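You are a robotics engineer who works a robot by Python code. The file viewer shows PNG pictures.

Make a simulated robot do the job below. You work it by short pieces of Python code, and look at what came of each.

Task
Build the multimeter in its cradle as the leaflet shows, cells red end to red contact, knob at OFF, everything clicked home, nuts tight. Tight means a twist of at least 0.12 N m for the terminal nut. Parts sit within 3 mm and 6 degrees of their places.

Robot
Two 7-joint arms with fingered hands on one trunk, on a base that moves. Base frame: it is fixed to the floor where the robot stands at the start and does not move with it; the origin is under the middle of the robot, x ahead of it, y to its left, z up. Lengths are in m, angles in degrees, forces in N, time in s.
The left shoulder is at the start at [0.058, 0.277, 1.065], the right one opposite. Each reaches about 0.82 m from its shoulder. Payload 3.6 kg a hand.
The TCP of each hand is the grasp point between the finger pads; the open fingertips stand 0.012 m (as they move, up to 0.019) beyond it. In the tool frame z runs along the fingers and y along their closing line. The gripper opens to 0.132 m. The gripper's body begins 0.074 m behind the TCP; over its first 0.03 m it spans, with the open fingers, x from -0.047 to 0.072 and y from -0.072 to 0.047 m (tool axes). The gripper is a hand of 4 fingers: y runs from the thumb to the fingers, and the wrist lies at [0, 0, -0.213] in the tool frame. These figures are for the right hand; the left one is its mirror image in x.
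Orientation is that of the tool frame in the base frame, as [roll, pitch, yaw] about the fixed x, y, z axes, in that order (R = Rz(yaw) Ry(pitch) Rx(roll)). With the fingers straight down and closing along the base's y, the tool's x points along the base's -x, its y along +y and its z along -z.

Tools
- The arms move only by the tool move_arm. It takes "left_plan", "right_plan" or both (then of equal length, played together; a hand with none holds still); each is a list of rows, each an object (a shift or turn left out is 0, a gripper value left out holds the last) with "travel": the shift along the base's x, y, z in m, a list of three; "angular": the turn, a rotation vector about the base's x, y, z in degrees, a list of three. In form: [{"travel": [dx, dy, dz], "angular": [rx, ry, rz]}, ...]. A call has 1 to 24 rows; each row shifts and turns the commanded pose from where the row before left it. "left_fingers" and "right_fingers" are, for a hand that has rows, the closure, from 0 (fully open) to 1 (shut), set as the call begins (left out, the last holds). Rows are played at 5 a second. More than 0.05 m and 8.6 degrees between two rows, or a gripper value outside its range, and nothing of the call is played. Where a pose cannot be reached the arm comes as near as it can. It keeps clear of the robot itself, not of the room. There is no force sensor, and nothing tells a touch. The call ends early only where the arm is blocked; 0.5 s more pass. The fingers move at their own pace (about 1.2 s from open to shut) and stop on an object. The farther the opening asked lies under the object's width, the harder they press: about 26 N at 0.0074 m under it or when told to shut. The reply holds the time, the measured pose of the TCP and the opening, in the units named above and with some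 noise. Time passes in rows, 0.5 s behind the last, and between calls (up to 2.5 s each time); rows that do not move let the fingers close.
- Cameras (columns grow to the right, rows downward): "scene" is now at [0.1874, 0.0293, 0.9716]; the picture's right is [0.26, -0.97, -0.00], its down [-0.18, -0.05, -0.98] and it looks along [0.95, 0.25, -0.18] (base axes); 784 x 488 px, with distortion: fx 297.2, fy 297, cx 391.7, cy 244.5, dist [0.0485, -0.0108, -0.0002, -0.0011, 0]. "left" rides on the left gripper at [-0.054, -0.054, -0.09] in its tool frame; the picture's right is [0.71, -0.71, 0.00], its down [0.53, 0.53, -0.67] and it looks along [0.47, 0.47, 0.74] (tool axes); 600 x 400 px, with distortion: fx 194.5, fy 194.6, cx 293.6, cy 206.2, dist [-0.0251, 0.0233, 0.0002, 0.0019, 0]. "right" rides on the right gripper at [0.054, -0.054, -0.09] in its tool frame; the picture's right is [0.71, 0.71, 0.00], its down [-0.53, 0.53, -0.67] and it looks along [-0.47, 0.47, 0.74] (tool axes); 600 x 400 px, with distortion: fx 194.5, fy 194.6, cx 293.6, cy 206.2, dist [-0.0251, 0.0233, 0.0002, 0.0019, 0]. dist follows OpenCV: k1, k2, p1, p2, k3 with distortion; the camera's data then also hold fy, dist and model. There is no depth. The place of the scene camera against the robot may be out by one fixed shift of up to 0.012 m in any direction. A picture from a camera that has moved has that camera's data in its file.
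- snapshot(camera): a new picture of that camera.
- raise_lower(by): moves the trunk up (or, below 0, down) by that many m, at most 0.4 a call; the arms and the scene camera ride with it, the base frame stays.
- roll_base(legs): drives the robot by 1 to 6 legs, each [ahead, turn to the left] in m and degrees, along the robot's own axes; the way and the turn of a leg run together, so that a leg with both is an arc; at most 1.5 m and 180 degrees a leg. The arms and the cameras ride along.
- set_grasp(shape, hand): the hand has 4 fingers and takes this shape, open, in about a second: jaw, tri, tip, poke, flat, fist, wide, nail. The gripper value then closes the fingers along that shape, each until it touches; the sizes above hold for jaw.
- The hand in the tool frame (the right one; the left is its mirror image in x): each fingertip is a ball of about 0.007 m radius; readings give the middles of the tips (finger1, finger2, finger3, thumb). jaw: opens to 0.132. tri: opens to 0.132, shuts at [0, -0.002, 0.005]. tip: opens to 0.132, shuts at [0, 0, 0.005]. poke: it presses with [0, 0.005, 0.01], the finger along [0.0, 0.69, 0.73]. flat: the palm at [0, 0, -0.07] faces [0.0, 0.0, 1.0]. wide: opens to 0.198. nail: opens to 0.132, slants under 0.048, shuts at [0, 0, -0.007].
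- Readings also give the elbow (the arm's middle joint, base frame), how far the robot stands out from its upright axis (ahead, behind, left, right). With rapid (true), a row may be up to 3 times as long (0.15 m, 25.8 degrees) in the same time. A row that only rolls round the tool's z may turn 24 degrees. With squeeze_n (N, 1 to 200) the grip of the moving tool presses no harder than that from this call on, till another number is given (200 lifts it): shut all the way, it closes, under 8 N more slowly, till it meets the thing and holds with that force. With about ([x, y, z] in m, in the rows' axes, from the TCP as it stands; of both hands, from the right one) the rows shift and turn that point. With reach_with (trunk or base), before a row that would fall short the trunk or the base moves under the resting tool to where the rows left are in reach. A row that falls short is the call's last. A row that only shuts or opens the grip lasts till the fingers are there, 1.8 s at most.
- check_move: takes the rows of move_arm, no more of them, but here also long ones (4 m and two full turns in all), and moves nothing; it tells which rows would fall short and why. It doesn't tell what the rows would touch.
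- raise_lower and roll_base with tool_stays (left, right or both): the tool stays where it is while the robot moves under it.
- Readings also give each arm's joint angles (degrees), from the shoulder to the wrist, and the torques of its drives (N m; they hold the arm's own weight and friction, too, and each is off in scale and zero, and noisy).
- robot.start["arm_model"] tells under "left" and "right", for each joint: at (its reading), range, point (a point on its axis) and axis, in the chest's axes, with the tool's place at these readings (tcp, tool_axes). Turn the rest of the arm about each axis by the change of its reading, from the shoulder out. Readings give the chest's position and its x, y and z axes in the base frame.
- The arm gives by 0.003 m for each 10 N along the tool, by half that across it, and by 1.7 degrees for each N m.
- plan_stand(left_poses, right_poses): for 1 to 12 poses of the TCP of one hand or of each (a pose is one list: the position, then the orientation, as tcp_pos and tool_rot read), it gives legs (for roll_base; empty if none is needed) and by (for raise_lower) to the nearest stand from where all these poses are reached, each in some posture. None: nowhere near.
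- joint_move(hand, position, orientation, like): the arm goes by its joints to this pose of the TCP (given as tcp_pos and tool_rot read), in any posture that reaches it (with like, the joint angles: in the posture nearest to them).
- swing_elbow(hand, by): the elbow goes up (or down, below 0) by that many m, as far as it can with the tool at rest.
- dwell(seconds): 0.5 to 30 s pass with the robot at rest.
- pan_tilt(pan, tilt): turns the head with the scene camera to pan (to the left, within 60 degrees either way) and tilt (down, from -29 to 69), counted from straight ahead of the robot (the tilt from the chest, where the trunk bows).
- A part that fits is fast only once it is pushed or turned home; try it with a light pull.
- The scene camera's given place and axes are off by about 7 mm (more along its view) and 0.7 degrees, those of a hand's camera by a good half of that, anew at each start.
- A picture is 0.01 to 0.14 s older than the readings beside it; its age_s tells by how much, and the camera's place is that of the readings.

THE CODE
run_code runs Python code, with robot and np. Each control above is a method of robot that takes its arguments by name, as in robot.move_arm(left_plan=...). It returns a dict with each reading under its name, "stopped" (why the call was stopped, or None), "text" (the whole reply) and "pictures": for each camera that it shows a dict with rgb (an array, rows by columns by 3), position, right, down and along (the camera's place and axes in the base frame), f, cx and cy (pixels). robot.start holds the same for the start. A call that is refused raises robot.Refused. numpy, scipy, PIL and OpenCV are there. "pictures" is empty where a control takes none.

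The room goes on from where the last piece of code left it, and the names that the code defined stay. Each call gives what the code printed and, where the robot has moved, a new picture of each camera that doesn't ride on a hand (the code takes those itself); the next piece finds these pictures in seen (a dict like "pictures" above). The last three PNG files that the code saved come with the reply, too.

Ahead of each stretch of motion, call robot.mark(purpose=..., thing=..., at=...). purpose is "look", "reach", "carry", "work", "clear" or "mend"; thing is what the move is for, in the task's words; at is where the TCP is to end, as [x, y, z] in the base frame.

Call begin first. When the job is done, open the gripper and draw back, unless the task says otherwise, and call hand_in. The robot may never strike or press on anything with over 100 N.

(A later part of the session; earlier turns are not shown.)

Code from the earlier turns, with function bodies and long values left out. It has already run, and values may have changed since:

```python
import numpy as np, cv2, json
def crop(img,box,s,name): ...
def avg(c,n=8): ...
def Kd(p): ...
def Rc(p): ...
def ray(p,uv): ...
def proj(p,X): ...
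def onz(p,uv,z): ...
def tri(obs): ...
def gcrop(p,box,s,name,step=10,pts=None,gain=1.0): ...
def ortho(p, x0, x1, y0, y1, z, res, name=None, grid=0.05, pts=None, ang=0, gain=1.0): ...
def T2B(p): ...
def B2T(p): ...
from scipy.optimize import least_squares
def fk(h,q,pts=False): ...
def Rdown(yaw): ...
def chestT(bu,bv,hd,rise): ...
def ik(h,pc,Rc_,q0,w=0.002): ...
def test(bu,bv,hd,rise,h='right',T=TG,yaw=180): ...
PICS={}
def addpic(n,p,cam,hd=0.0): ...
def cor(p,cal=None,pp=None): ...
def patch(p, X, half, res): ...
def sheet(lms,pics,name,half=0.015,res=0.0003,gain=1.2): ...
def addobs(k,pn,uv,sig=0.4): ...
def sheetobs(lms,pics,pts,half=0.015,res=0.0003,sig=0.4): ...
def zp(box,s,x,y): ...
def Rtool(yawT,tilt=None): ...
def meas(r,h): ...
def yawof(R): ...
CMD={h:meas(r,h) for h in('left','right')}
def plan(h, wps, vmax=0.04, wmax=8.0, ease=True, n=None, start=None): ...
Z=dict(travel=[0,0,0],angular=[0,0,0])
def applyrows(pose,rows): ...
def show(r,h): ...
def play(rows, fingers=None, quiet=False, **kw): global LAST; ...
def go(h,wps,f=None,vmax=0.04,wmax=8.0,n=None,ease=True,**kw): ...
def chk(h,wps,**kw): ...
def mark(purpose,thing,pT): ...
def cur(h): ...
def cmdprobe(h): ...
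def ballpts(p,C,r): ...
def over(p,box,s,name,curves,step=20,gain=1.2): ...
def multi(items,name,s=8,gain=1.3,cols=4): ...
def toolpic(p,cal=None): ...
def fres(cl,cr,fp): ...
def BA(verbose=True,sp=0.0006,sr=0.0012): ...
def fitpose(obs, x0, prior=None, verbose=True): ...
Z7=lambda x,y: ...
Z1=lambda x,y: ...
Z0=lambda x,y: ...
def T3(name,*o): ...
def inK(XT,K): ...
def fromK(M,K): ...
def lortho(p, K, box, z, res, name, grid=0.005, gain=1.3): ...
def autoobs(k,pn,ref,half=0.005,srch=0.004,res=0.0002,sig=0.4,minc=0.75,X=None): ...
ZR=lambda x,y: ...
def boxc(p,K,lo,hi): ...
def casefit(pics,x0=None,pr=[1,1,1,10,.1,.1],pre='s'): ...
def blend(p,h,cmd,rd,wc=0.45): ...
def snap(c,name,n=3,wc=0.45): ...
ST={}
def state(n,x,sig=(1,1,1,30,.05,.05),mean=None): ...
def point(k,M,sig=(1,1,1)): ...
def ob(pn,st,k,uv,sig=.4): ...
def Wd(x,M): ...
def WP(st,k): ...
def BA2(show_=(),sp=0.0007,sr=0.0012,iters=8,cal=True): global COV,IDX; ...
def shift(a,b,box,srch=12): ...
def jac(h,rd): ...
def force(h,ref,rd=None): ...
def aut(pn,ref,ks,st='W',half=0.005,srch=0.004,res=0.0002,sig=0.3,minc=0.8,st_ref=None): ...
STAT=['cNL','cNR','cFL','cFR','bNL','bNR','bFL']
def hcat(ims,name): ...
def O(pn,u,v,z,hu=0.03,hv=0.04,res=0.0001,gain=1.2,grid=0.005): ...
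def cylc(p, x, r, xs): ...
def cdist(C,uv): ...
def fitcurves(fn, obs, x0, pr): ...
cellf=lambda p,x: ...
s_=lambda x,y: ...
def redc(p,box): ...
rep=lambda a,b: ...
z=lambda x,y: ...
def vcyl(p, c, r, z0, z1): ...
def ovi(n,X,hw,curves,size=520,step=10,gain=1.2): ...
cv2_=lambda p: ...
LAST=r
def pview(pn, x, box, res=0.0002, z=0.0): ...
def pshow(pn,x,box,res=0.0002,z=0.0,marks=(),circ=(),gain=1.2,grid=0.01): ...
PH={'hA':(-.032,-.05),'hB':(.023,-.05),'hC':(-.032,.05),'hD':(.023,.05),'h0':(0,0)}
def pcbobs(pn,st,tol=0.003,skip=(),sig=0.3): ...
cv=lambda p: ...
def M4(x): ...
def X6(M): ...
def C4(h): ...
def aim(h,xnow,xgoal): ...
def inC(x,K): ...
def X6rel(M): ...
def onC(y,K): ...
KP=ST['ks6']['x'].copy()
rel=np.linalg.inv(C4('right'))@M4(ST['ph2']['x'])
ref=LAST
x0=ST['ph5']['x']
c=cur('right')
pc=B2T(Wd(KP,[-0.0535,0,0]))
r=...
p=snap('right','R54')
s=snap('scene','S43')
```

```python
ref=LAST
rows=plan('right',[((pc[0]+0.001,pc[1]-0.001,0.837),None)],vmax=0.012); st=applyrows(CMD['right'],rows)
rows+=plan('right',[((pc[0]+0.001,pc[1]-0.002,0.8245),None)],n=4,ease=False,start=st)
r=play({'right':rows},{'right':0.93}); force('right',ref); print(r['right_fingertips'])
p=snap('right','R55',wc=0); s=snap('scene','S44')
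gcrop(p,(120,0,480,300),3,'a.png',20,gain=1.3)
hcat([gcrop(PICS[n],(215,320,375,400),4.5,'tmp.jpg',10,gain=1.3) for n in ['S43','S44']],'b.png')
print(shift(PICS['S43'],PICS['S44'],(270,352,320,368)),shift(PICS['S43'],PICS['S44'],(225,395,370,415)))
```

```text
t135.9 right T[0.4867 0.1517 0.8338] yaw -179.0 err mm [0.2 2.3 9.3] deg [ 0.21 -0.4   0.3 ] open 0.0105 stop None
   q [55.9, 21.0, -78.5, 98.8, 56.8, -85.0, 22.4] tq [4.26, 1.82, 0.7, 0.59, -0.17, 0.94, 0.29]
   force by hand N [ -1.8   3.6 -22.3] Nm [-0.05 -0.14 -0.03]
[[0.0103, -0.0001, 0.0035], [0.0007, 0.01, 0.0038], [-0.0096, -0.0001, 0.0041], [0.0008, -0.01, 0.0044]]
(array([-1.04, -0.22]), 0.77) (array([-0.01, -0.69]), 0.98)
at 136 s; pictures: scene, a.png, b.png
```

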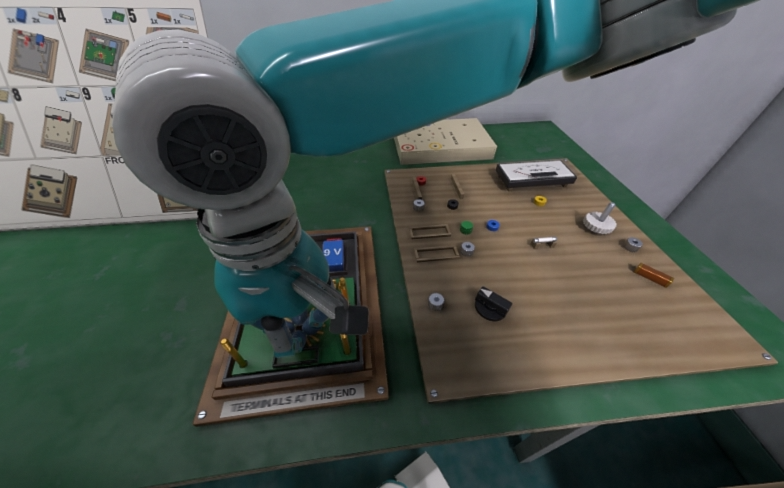

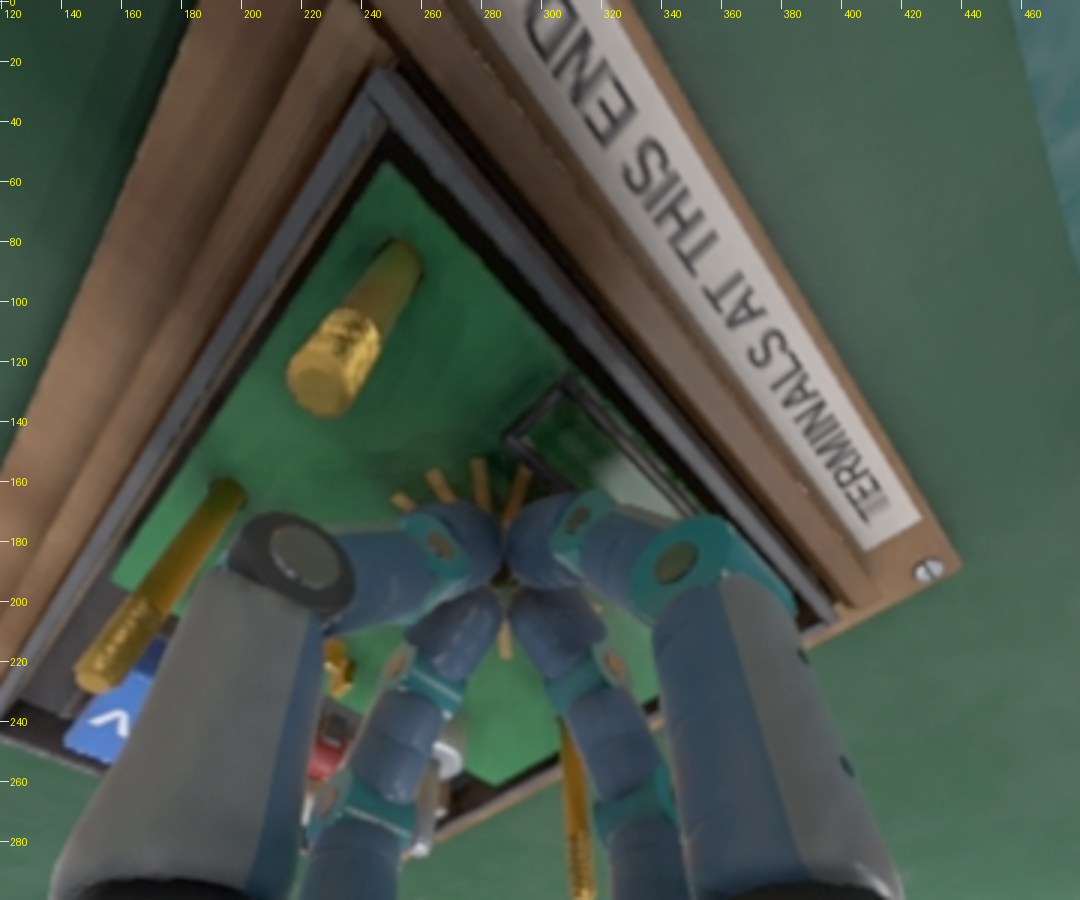

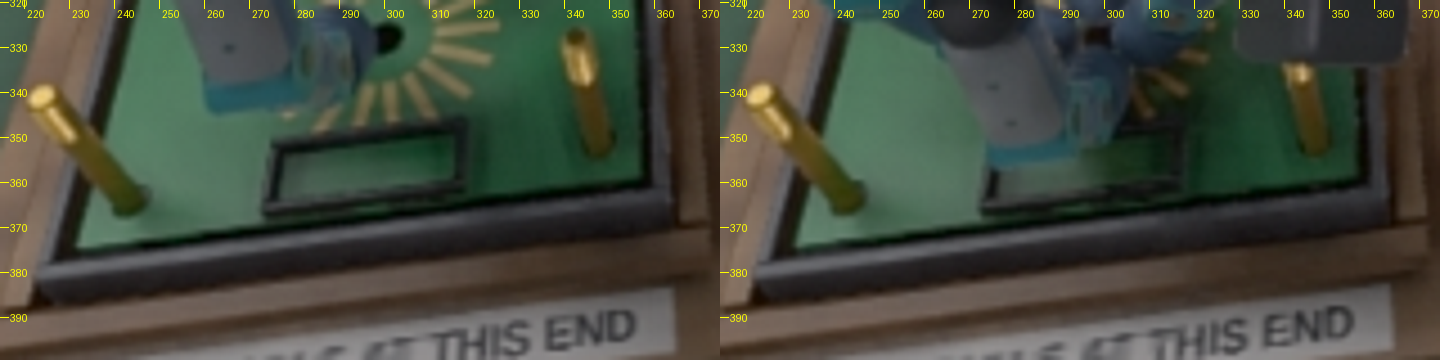

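```python
def seenby(X,maxd=0.25,marg=15):
    L=[]
    for n in PICS:
        if n[0] in 'RL':
            p=cor(n); uv=proj(p,T2B(X)); d=np.linalg.norm(p['position']-T2B(X))
            if marg<uv[0]<600-marg and marg<uv[1]<400-marg and d<maxd: L.append((n,round(d,3)))
    return L
print(seenby([0.527,-0.286,0.81])); print(seenby([0.596,-0.176,0.818]))
L=[n for n,d in seenby([0.527,-0.286,0.81])]
hcat([ovi(n,[0.527,-0.286,0.81],40,None,size=300,step=20) for n in L[:5]],'a.png')
hcat([ovi(n,[0.527,-0.286,0.81],30,None,size=300,step=20) for n in L[5:9]+['S43']],'b.png')
hcat([ovi(n,[0.596,-0.176,0.818],hw,None,size=380,step=10) for n,hw in [('S43',18),('R35',30),('R36',40),('R45',25)]],'c.png')
```

```text
[('R4', np.float64(0.165)), ('R5', np.float64(0.12)), ('R21', np.float64(0.237)), ('R23', np.float64(0.247)), ('R24', np.float64(0.246)), ('R25', np.float64(0.246)), ('R35', np.float64(0.21))]
[('R4', np.float64(0.237)), ('R21', np.float64(0.237)), ('R23', np.float64(0.246)), ('R24', np.float64(0.246)), ('R25', np.float64(0.246)), ('R35', np.float64(0.172)), ('R36', np.float64(0.133)), ('R37', np.float64(0.175)), ('R45', np.float64(0.197)), ('R46', np.float64(0.165)), ('R47', np.float64(0.17)), ('R48', np.float64(0.163)), ('R49', np.float64(0.194))]
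at 136 s; pictures: a.png, b.png, c.png
```

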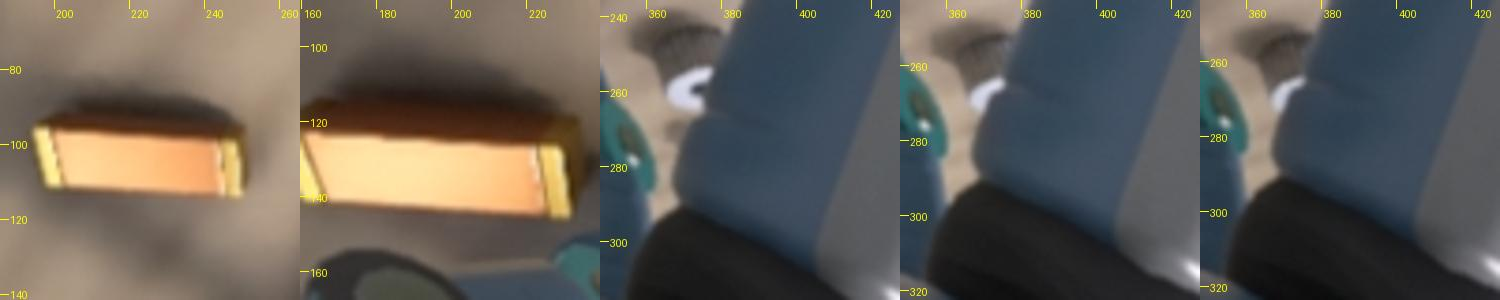

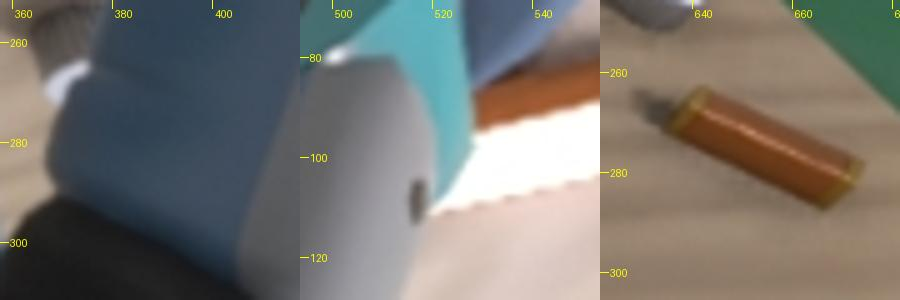

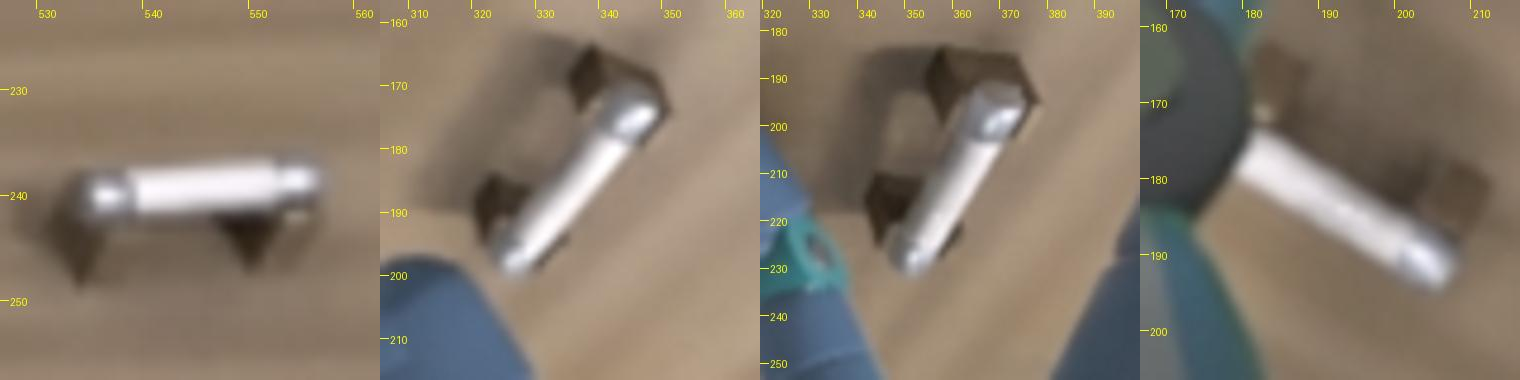

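```python
def boxf(p,x,dims=None):
    L,W,H=dims if dims is not None else x[6:9]
    c=np.array([(-1,-1),(1,-1),(1,1),(-1,1),(-1,-1)])*[L/2,W/2]
    C=[proj(p,Wd(x,np.c_[c,np.full(5,z)])) for z in(0,H)]
    return C+[proj(p,Wd(x,[[*q,0],[*q,H]])) for q in c[:4]]
for uv in [(194.8,95.2),(249.3,98.8),(250,113.5),(197.8,111)]: print(B2T(onz(cor('R4'),uv,0.815)))
for uv in [(229.2,126.5),(231.5,145.7)]: print(B2T(onz(cor('R5'),uv,0.815)))
xs=np.array([0.527,-0.286,0.806,38,0,0,0.036,0.009,0.009])
hcat([ovi(n,[0.527,-0.286,0.81],hw,lambda p:boxf(p,xs),size=400,step=10) for n,hw in [('R4',(36,28)),('R5',(50,38)),('S43',(26,20))]],'a.png')
```

```text
[ 0.5444 -0.2773  0.815 ]
[ 0.5162 -0.3009  0.815 ]
[ 0.5103 -0.2934  0.815 ]
[ 0.5385 -0.2691  0.815 ]
[ 0.5162 -0.2997  0.815 ]
[ 0.5099 -0.2918  0.815 ]
at 136 s; pictures: a.png
```

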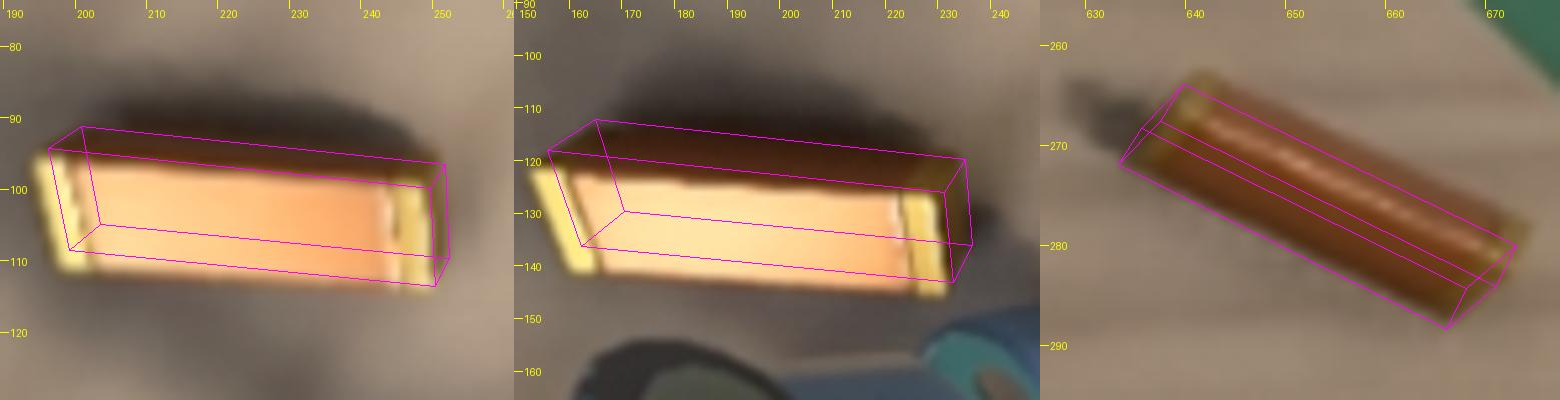

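```python
def fitpts(model,obs,x0,pr,quiet=False):
    # model(x,key)-> base point ; obs (pic,key,uv,sig)
    x0=np.array(x0,float); pr=np.array(pr,float); P={n:cor(n) for n in {o[0] for o in obs}}
    f=lambda x:np.r_[np.concatenate([(proj(P[n],model(x,k))-uv)/s for n,k,uv,s in obs]),(x-x0)/pr]
    s=least_squares(f,x0,x_scale=np.minimum(pr,np.where(pr>0.3,1,.001))); sd=np.sqrt(np.diag(np.linalg.inv(s.jac.T@s.jac)))
    if not quiet: print('fit',s.x.round(4),'\n +-',sd.round(4),'\n res',s.fun[:2*len(obs)].round(1))
    return s.x
bm=lambda x,k:Wd(x,[k[0]*x[6]/2,k[1]*x[7]/2,k[2]*x[8]])
aut('S43','S18',STAT); BA2()
obs=[('R4',(1,-1,1),(194.6,95.1),.5),('R4',(-1,-1,1),(249.3,98.6),.5),('R4',(-1,1,1),(249.9,113.8),.5),('R4',(1,1,1),(197.6,111.3),.5),('R4',(-1,-1,0),(250.7,94.5),1),
('R5',(1,-1,1),(152.5,121.3),.7),('R5',(-1,-1,1),(229.6,126.2),.7),('R5',(-1,1,1),(231.7,145.8),.7),('R5',(1,1,1),(160,141.5),.7),('R5',(-1,-1,0),(234,118.5),1),
('S43',(1,-1,1),(642.2,262.3),.4),('S43',(-1,-1,1),(674.7,278),.4),('S43',(1,1,0),(633.6,271.7),.4),('S43',(-1,1,0),(666.5,288.3),.4)]
xs=fitpts(bm,obs,xs,[.01,.01,.0005,10,.01,.01,.01,.01,.01])
hcat([ovi(n,[0.527,-0.286,0.81],hw,lambda p:boxf(p,xs),size=400,step=10) for n,hw in [('R4',(36,28)),('R5',(50,38)),('S43',(26,20))]],'a.png')
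# frame on the board
def frc(p,x,u0=-0.032,L=0.044,W=0.017,H=0.004,t=0.003):
    y=onC([u0,0,0,90,0,0],x); return boxf(p,y,(L,W,H))+boxf(p,y,(L-2*t,W-2*t,H))[:2]
hcat([ovi(n,B2T(Wd(ST[st]['x'],[-0.032,0,0])),hw,lambda p:frc(p,ST[st]['x']),size=450,step=10,gain=1.5) for n,st,hw in [('R45','pt',(45,45)),('S39','ph2',(35,25))]],'b.png')
```

```text
fit [ 0.5271 -0.2862  0.8063 39.896   0.0001 -0.0005  0.0359  0.0098  0.012 ] 
 +- [0.0001 0.0001 0.0003 0.3346 0.01   0.01   0.0002 0.0002 0.0004] 
 res [-0.5  0.9 -1.3  1.2 -0.1  1.4  1.3 -0.1  0.8  0.3 -0.6 -1.2 -0.8 -0.2  0.1 -0.8  0.3 -1.4  0.6 -0.8 -1.6  0.1  1.4 -0.3  0.3  1.5  0.5 -0.2]
at 136 s; pictures: a.png, b.png
```

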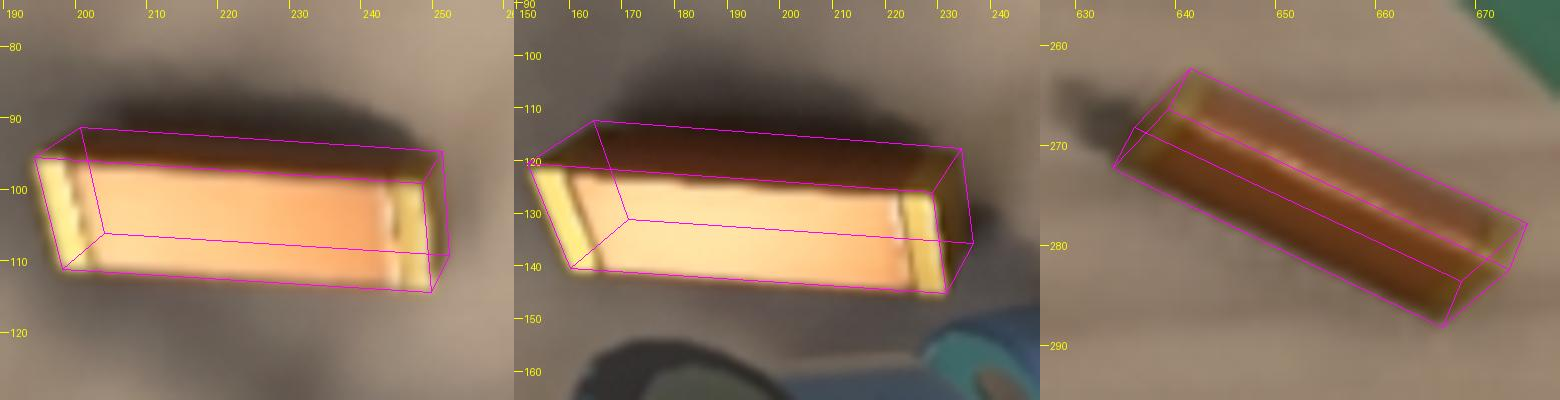

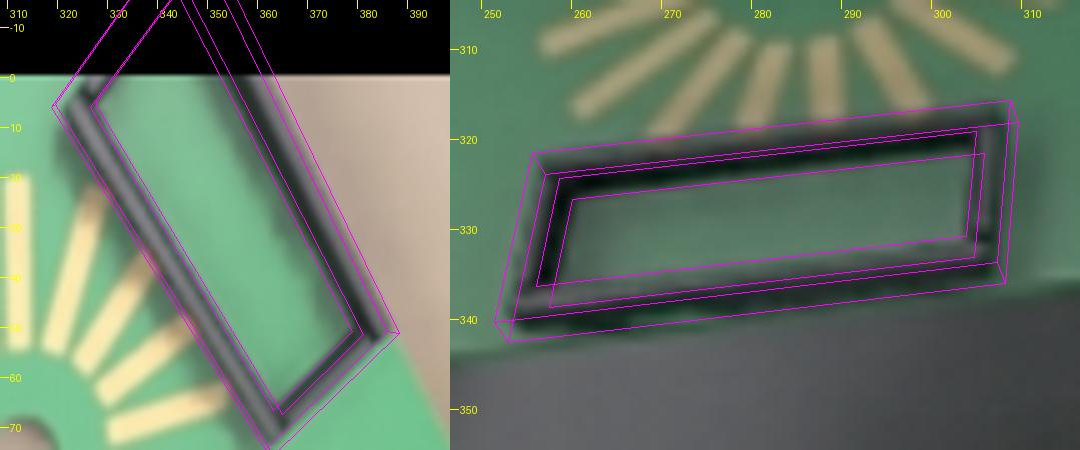

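```python
mark('reach','shunt',(0.527,-0.2862,0.8205))
c=cur('right')
wps=[(c+[0,0.002,0.03],None),(c+[0,0.002,0.064],None),((0.495,0.08,0.895),None),((0.522,-0.22,0.875),Rtool(174.9)),((0.5268,-0.2864,0.845),None)]
chk('right',wps)
rows=plan('right',wps,vmax=0.04)
r=play({'right':rows[:2]},quiet=True) if False else None
r=play({'right':rows},{'right':0.79}); print(r['right_fingertips'])
p=snap('right','R56'); s=snap('scene','S45')
print(aut('S45','S18',STAT), aut('R56','R45',STAT,minc=0.7))
ovi('R56',[0.527,-0.286,0.815],(70,55),lambda p:boxf(p,xs),size=700).save('a.png')
gcrop(s,(195,220,385,400),5,'b.png',10,gain=1.3)
```

```text
every row is in reach
right fingertips at the last pose, as now bent (base frame): [[0.556, -0.198, 0.84], [0.565, -0.187, 0.84], [0.576, -0.196, 0.84], [0.567, -0.207, 0.84]]
t139.4 right T[ 0.5268 -0.2852  0.8445] yaw 175.2 err mm [ 0.   1.2 -0.5] deg [ 0.08 -0.21  0.3 ] open 0.0261 stop None
   q [23.8, 100.0, -79.4, 132.5, 51.8, -43.0, -2.8] tq [2.81, 10.11, 3.84, 1.97, -0.02, 0.22, 0.22]
[[0.0212, -0.0002, 0.0063], [-0.0003, 0.0209, 0.0061], [-0.0215, 0.0005, 0.0054], [-0.0008, -0.0216, 0.0062]]
{'cNL': [-0.0, 0.1], 'cNR': [-0.1, 0.1], 'cFL': [0.4, 0.3], 'cFR': [-0.6, 0.1], 'bNL': [0.1, -0.1], 'bNR': [-0.2, -0.1], 'bFL': [0.1, 0.1]} {'cNR': [0.3, 0.9], 'bNL': [0.4, 0.6]}
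at 139 s; pictures: scene, a.png, b.png
```

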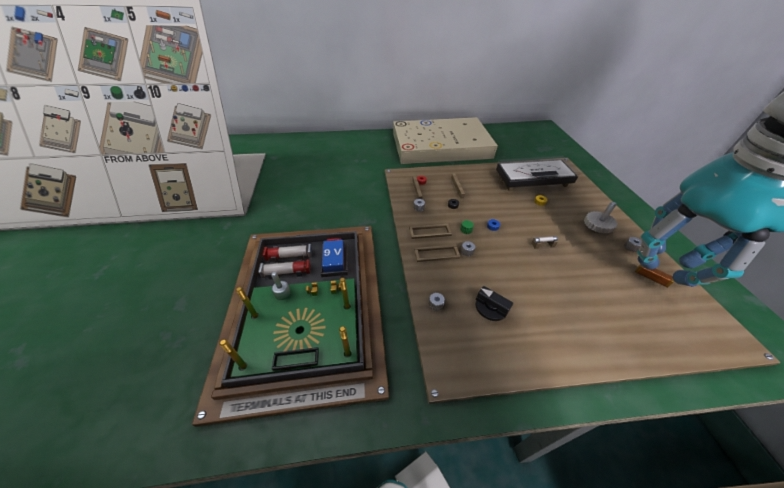

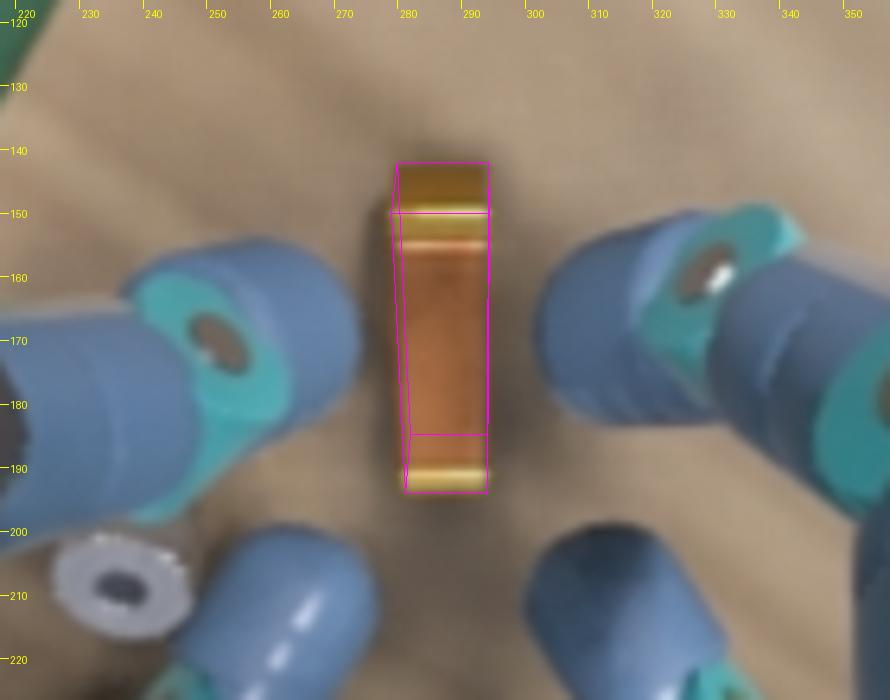

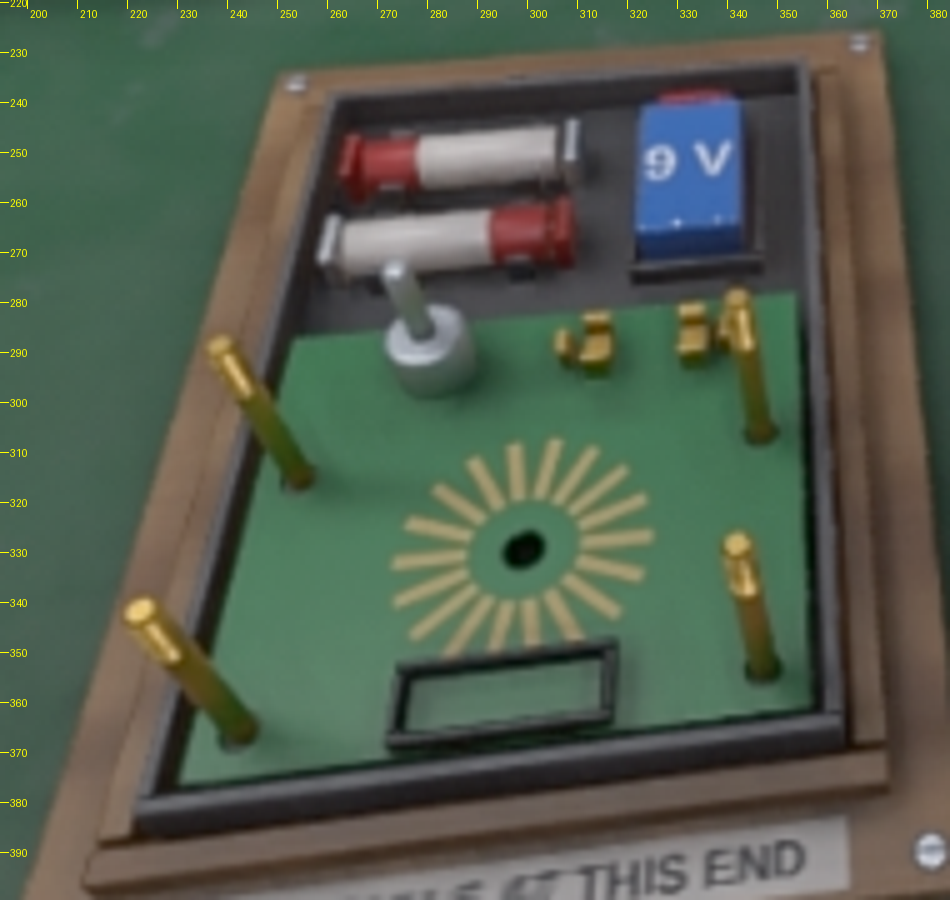

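```python
ref=LAST
r=go('right',[((0.5268,-0.2868,0.8208),-0.2)],vmax=0.008); force('right',ref); print(r['right_fingertips'])
r=play({'right':[Z]},{'right':1.0},squeeze_n=10); print(r['right_fingertips'])
p=snap('right','R57')
a=ovi('R57',[0.527,-0.286,0.815],(70,55),lambda p:boxf(p,xs),size=550)
mark('carry','shunt',(0.458,0.151,0.837))
r=go('right',[((0.5268,-0.2868,0.845),None)],vmax=0.008,squeeze_n=10); print(r['right_fingertips'])
p=snap('right','R58'); s=snap('scene','S46')
x1=xs.copy(); x1[2]+=0.0242
hcat([a,ovi('R58',x1[:3]+[0,0,.009],(70,55),lambda p:boxf(p,x1),size=550)],'a.png')
ovi('S46',x1[:3]+[0,0,.009],(50,35),lambda p:boxf(p,x1),size=550).save('b.png')
```

```text
t140.8 right T[ 0.525  -0.2865  0.8193] yaw 175.2 err mm [-1.8  0.3 -1.5] deg [ 0.08 -0.21  0.5 ] open 0.0261 stop None
   q [22.1, 96.0, -79.9, 129.0, 48.5, -42.5, -1.3] tq [2.29, 10.64, 3.9, 2.13, -0.1, 0.24, 0.25]
   force by hand N [-0.2 -0.3  0.8] Nm [ 0.05 -0.08 -0.02]
[[0.0212, -0.0002, 0.0063], [-0.0003, 0.0209, 0.0061], [-0.0215, 0.0005, 0.0054], [-0.0008, -0.0216, 0.0062]]
t142.0 right T[ 0.5255 -0.2866  0.8189] yaw 175.2 err mm [-1.3  0.2 -1.9] deg [ 0.08 -0.21  0.5 ] open 0.0139 stop None
   q [22.1, 95.9, -79.9, 128.9, 48.6, -42.5, -1.4] tq [3.16, 10.18, 3.66, 2.17, -0.07, 0.2, 0.25]
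[[0.0126, 0.0005, 0.0053], [-0.0007, 0.0131, 0.0046], [-0.0135, -0.0006, 0.0051], [-0.0001, -0.0125, 0.0051]]
t143.5 right T[ 0.5265 -0.2858  0.8452] yaw 174.8 err mm [-0.3  1.   0.2] deg [ 0.08 -0.21  0.1 ] open 0.0139 stop None
   q [23.6, 100.0, -78.9, 132.4, 52.1, -43.2, -2.6] tq [3.18, 10.79, 4.01, 2.54, 0.01, 0.17, 0.24]
[[0.0126, 0.0005, 0.0053], [-0.0007, 0.0131, 0.0046], [-0.0135, -0.0006, 0.0051], [-0.0001, -0.0125, 0.0051]]
at 144 s; pictures: scene, a.png, b.png
```

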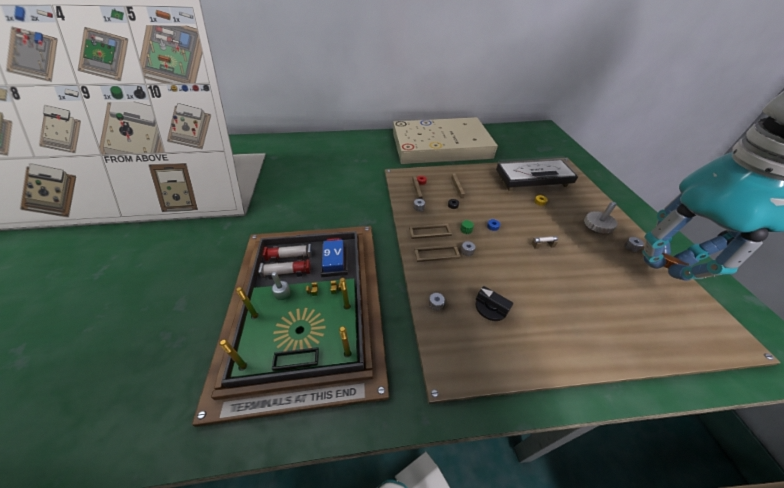

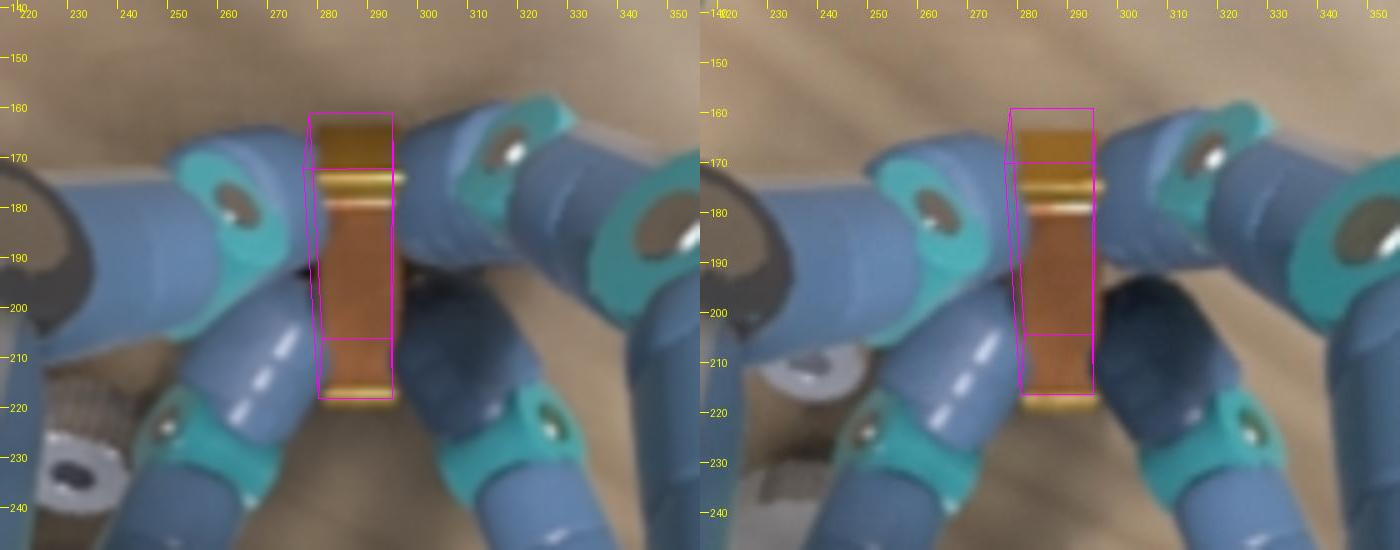

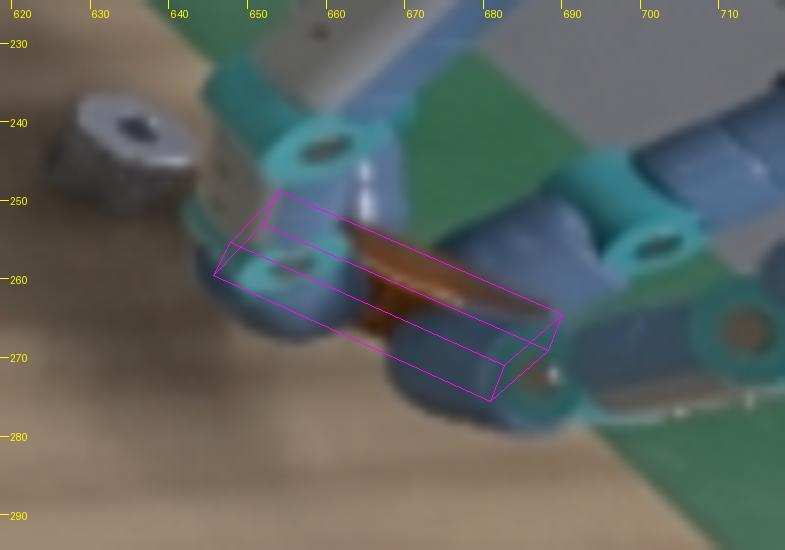

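```python
state('ks7',KP.copy(),(.003,.003,.0005,2,.05,.05)); print(aut('S45','S18',['p+1','A','B','C','D'],'ks7',st_ref='ks3',half=.004))
state('pc',onC([-0.049,0,0.0116,0,0,0],KP),(.003,.003,.001,2,.1,.1)); print(pcbobs('S45','pc'))
ob('S45','pc','h0',(298.9,329.2),.3)
BA2(['ks7','pc','R56']); KP=ST['ks7']['x'].copy(); PC=ST['pc']['x'].copy(); print(inC(PC,KP))
xh=x1.copy(); xh[2]+=0.0015; xh[:2]+=[0.0012,0.0]
rel=np.linalg.inv(C4('right'))@M4(xh)
g=onC([-0.081,0,0.0116+0.012,90,0,0],KP); pT,R=aim('right',xh,g); print(pT,yawof(R))
wps=[((0.52,-0.24,0.875),5),((0.47,0.06,0.897),35),(pT+[0,-0.002,0.04],R),(pT,None)]
chk('right',wps)
r=go('right',wps,vmax=0.035,squeeze_n=10); print(r['right_fingertips'])
p=snap('right','R59'); s=snap('scene','S47')
x1=X6(C4('right')@rel); SD=xs[6:9].copy()
frc2=lambda p:frc(p,PC,L=0.042,W=0.016,t=0.002)
hcat([ovi('R59',x1[:3],(45,55),lambda p:boxf(p,x1,SD)[:2]+frc2(p)[1:2],size=700,gain=1.5),ovi('R59',x1[:3],(45,55),None,size=700,gain=1.5)],'a.png')
ovi('S47',x1[:3],(50,35),lambda p:boxf(p,x1,SD)[:2]+frc2(p)[1:2],size=650,gain=1.5).save('b.png')
```

```text
{'A': [-1.2, 0.2], 'B': [-1.1, 0.1], 'C': [-1.1, 0.1], 'D': [-1.2, 0.1]}
{}
state ks7 [0.538  0.1521 0.8107] [ 0.66 -0.02  0.05] +- [0.4 0.4 0.4] [0.18 0.05 0.05]
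state pc [0.4885 0.1522 0.8223] [ 0.67 -0.02  0.05] +- [0.7 0.5 1. ] [2.  0.1 0.1]
R56 W {'cNR': [-0.1, -0.0], 'bNL': [0.1, -0.0]}
   pp [-0.02  0.01  0.02] [-0.2 -0.  -0.1]
[-0.0495  0.0006  0.0116  0.0063  0.0004  0.0009]
[0.4565 0.1497 0.8473] -134.53373668027888
every row is in reach
right fingertips at the last pose, as now bent (base frame): [[0.419, 0.212, 0.842], [0.415, 0.23, 0.842], [0.433, 0.233, 0.842], [0.436, 0.215, 0.842]]
t147.3 right T[0.4567 0.1506 0.8465] yaw -134.5 err mm [ 0.2  0.9 -0.8] deg [-0.05 -0.26  0.03] open 0.0135 stop None
   q [59.6, 20.1, -82.2, 104.0, 58.9, -85.3, -14.3] tq [10.04, 2.18, 6.07, 3.39, -0.15, 0.22, 0.28]
[[0.0126, 0.0005, 0.0053], [-0.0007, 0.0131, 0.0046], [-0.0135, -0.0006, 0.0051], [-0.0001, -0.0125, 0.0051]]
at 147 s; pictures: scene, a.png, b.png
```

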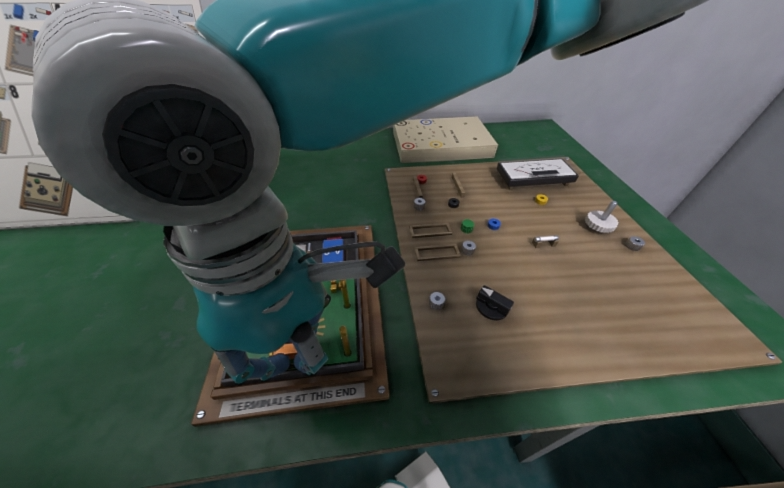

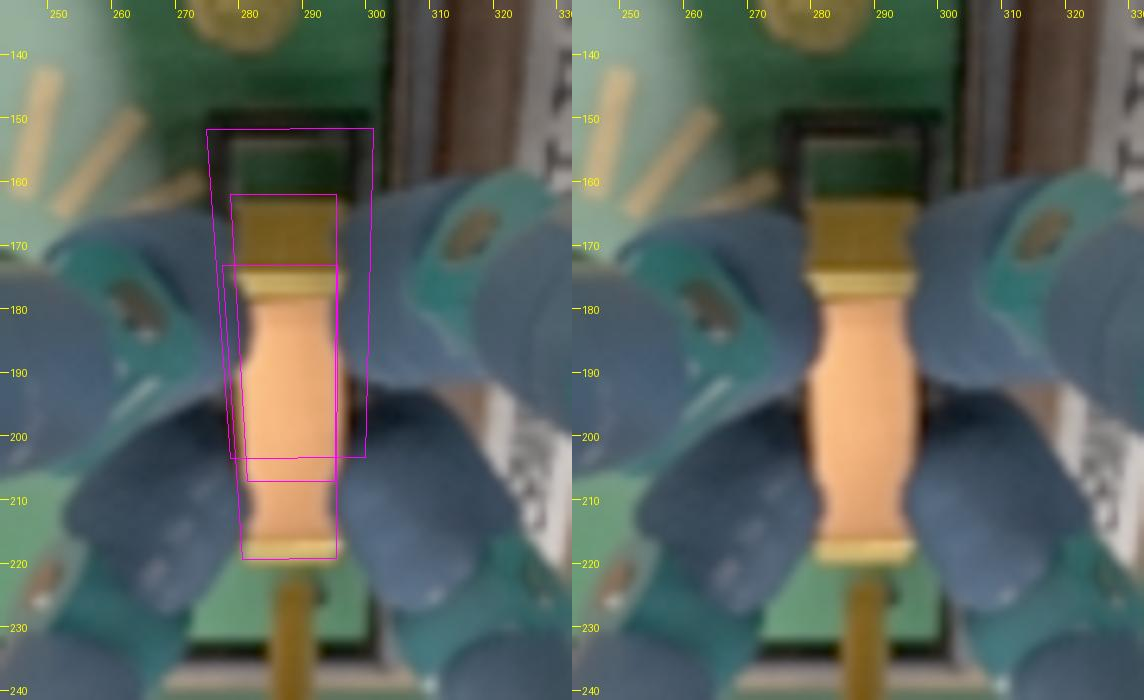

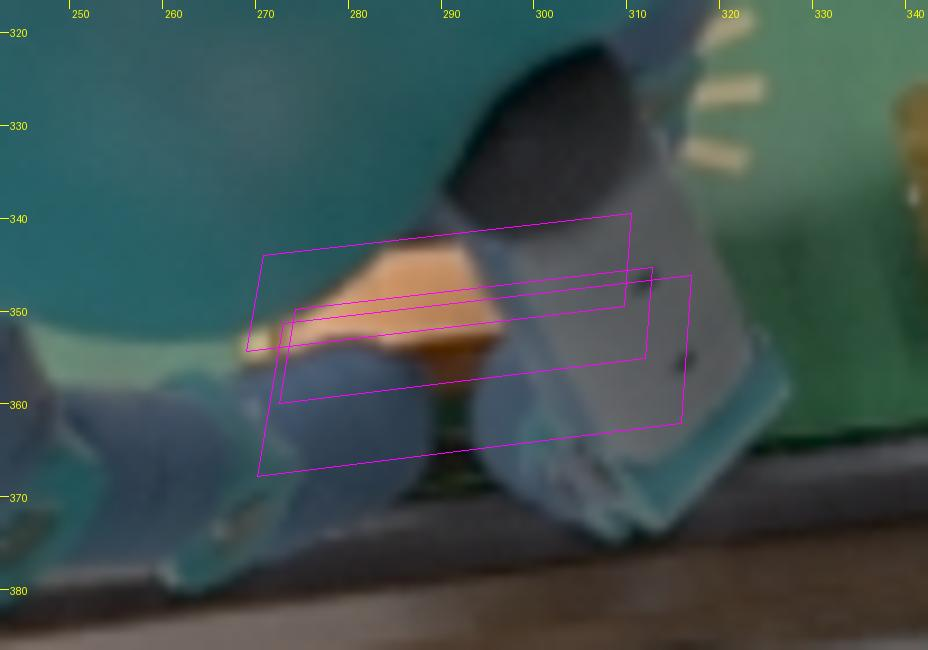

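```python
print(aut('S47','S18',STAT), aut('R59','R45',STAT,minc=0.7), pcbobs('R59','pc')); BA2(['R59','pc']); PC=ST['pc']['x'].copy()
bm2=lambda x,k:Wd(x,[k[0]*SD[0]/2,k[1]*SD[1]/2,k[2]*SD[2]])
obs=[('R59',(-1,-1,0),(279.3,162.8),.5),('R59',(-1,1,0),(296.2,162.8),.5),('R59',(-1,-1,1),(278.7,174.2),.5),('R59',(-1,1,1),(297.2,174.2),.5),('R59',(1,-1,1),(281.3,220),.5),('R59',(1,1,1),(296,220),.5),('S47',(1,1,1),(268.3,355.6),.5)]
xf=fitpts(bm2,obs,x1,[.003,.003,.003,3,1,1]); print('shunt in case',inC(xf,KP))
for uv in [(278.3,153.2),(297.7,153.2),(275.3,150.8),(300.7,150.8)]: print((np.linalg.inv(M4(KP))@np.r_[onz(cor('R59'),uv,PC[2]+0.004),1])[:3].round(4))
pshow('R59',PC,(-.05,.07,-.07,.07),0.00015,circ=[(*m,.004) for m in PH.values()],gain=1.4).save('a.png')
```

```text
{'cNL': [-0.0, 0.0], 'cNR': [-0.1, -0.4], 'cFR': [-0.1, -0.0], 'bNL': [0.0, 0.3], 'bFL': [0.8, -0.0]} {} {}
Traceback (most recent call last):
  File "code103", line 1, in <module>
    print(aut('S47','S18',STAT), aut('R59','R45',STAT,minc=0.7), pcbobs('R59','pc')); BA2(['R59','pc']); PC=ST['pc']['x'].copy()
                                                                                      ~~~^^^^^^^^^^^^^^
  File "code40", line 89, in BA2
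    print('   pp',np.degrees(PP[s][:3]).round(2),B2T(PP[s][3:]*1000).round(1))
                             ~~^^^
KeyError: 'R59'
at 147 s; pictures: none, as the robot has not moved
```

```python
bm2=lambda x,k:Wd(x,[k[0]*SD[0]/2,k[1]*SD[1]/2,k[2]*SD[2]])
obs=[('R59',(-1,-1,0),(279.3,162.8),.5),('R59',(-1,1,0),(296.2,162.8),.5),('R59',(-1,-1,1),(278.7,174.2),.5),('R59',(-1,1,1),(297.2,174.2),.5),('R59',(1,-1,1),(281.3,220),.5),('R59',(1,1,1),(296,220),.5),('S47',(1,1,1),(268.3,355.6),.5)]
xf=fitpts(bm2,obs,x1,[.003,.003,.003,3,1,1]); print('shunt in case',inC(xf,KP))
for uv in [(278.3,153.2),(297.7,153.2),(275.3,150.8),(300.7,150.8)]: print((np.linalg.inv(M4(KP))@np.r_[onz(cor('R59'),uv,PC[2]+0.004),1])[:3].round(4))
pshow('R59',PC,(-.05,.07,-.07,.07),0.00015,circ=[(*m,.004) for m in PH.values()],gain=1.4).save('a.png')
```

```text
fit [ 0.4565  0.1518  0.8342 90.4096 -0.5754  0.1355] 
 +- [0.0002 0.0005 0.0006 0.425  0.7771 0.63  ] 
 res [ 0.7  0.3  0.2  0.1  0.1  0.1 -0.9 -0.2  0.4 -0.2  0.3 -0.4 -0.1 -1. ]
shunt in case [-0.0815  0.0006  0.0235 89.7472 -0.6261  0.1134]
[-0.0755 -0.0195  0.0155]
[-0.0874 -0.0194  0.0155]
[-0.0738 -0.0211  0.0155]
[-0.0892 -0.021   0.0155]
at 147 s; pictures: a.png
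```

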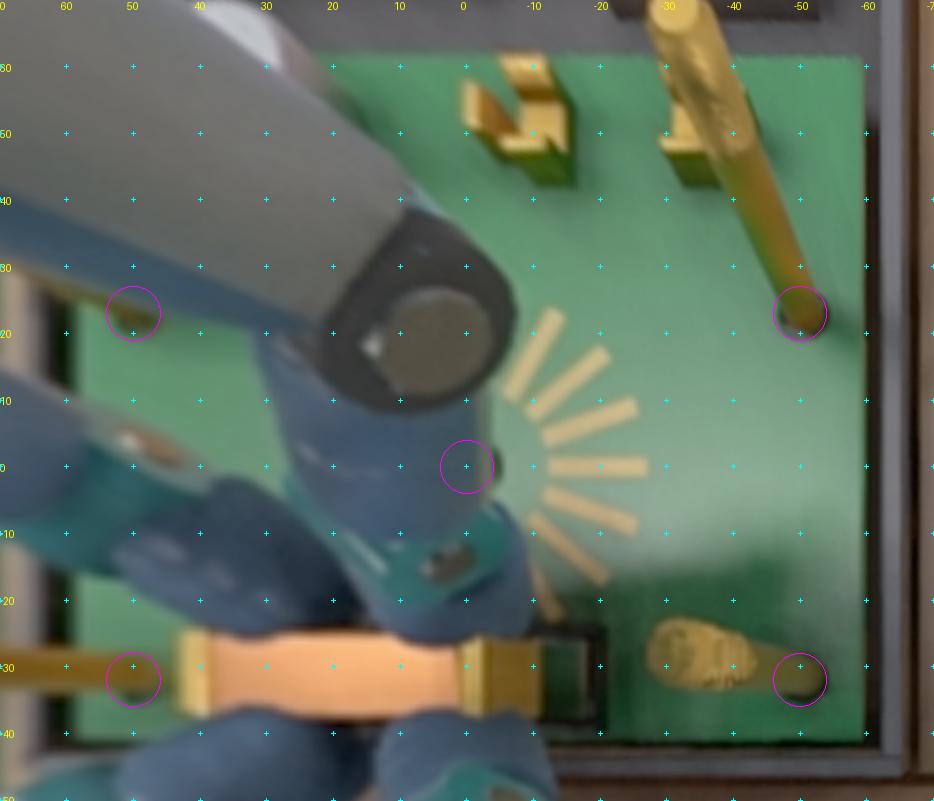

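```python
ref=LAST; c=cur('right')
r=go('right',[(c+[0,-0.0008,-0.003],0.2),(c+[0,-0.001,-0.0098],None)],vmax=0.003,squeeze_n=10); force('right',ref); print(r['right_fingertips'])
p=snap('right','R60'); s=snap('scene','S48')
xg=onC([-0.0815,0,0.0116,90,0,0],KP)
hcat([ovi('R60',xg[:3],(45,55),lambda p:boxf(p,xg,SD)[:2]+frc2(p)[1:2],size=700,gain=1.5),ovi('R60',xg[:3],(45,55),None,size=700,gain=1.5)],'a.png')
```

```text
t148.6 right T[0.4561 0.1488 0.8383] yaw -134.0 err mm [-0.4  0.2  0.8] deg [ 0.17 -0.19  0.33] open 0.0138 stop None
   q [59.0, 20.1, -82.8, 103.3, 58.2, -84.4, -15.2] tq [9.32, 2.31, 5.27, 2.77, -0.14, 0.42, 0.25]
   force by hand N [-0.   0.8 -3.8] Nm [-0.01  0.07  0.03]
[[0.0126, 0.0005, 0.0053], [-0.0007, 0.0131, 0.0046], [-0.0135, -0.0006, 0.0051], [-0.0001, -0.0125, 0.0051]]
at 149 s; pictures: scene, a.png
```

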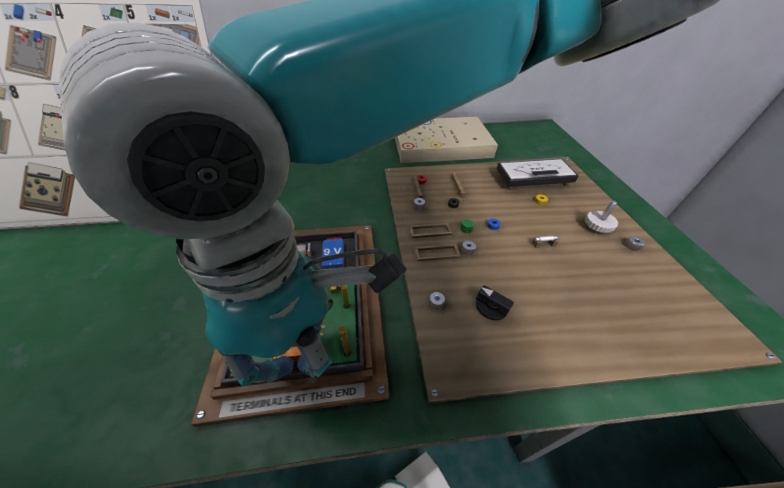

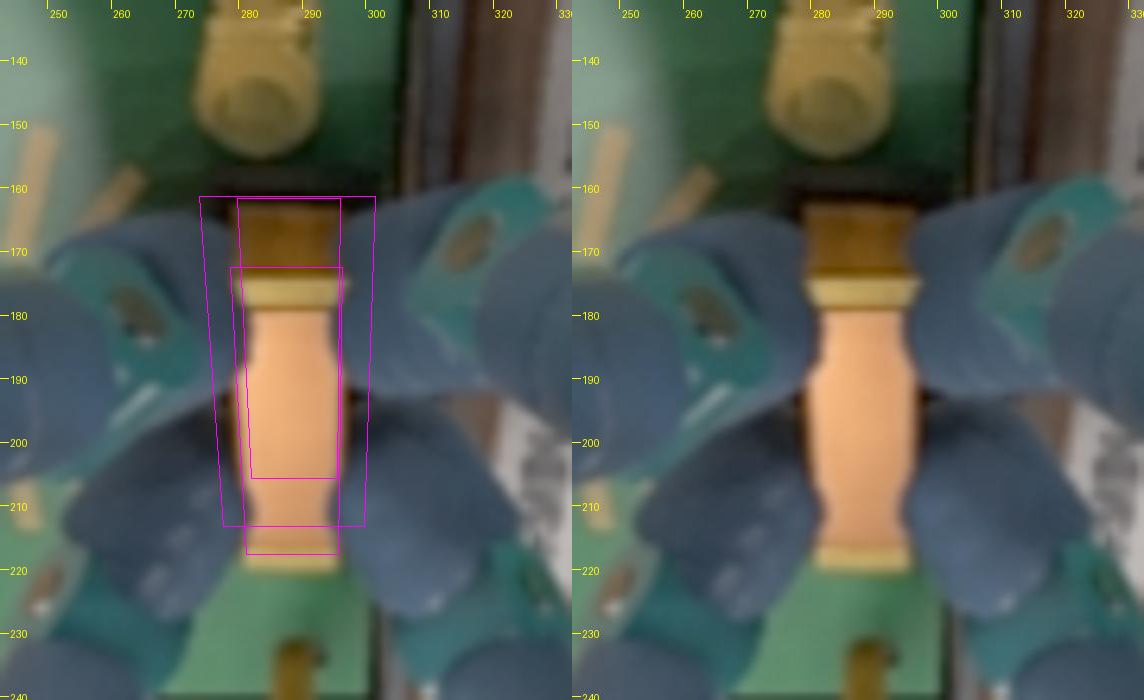

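```python
c=cur('right'); mark('work','shunt',(c[0],c[1]+0.001,0.84))
rows=plan('right',[(c+[0,0,0.001],None)],n=2,ease=False); st=applyrows(CMD['right'],rows)
rows+=plan('right',[(c+[0,0.001,0.013],None)],n=2,ease=False,start=st)
r=play({'right':rows},{'right':0.82},squeeze_n=200); print(r['right_fingertips'])
p=snap('right','R61'); s=snap('scene','S49')
hcat([ovi('R61',xg[:3],(45,55),lambda p:boxf(p,xg,SD)[:2]+frc2(p)[1:2],size=700,gain=1.5),ovi('R61',xg[:3],(45,55),None,size=700,gain=1.5)],'a.png')
ovi('S49',xg[:3],(50,35),lambda p:boxf(p,xg,SD)[:2],size=650,gain=1.5).save('b.png')
```

```text
t150.5 right T[0.4558 0.1507 0.8496] yaw -134.1 err mm [-0.7  1.  -0.9] deg [ 0.03 -0.19  0.23] open 0.0239 stop None
   q [59.9, 20.3, -81.9, 104.4, 59.3, -85.6, -14.6] tq [10.52, 2.35, 6.11, 2.91, -0.01, 0.12, 0.25]
[[0.0184, 0.0004, 0.0053], [0.0001, 0.0176, 0.0052], [-0.018, 0.0009, 0.0052], [0.0001, -0.0185, 0.0047]]
at 151 s; pictures: scene, a.png, b.png
```

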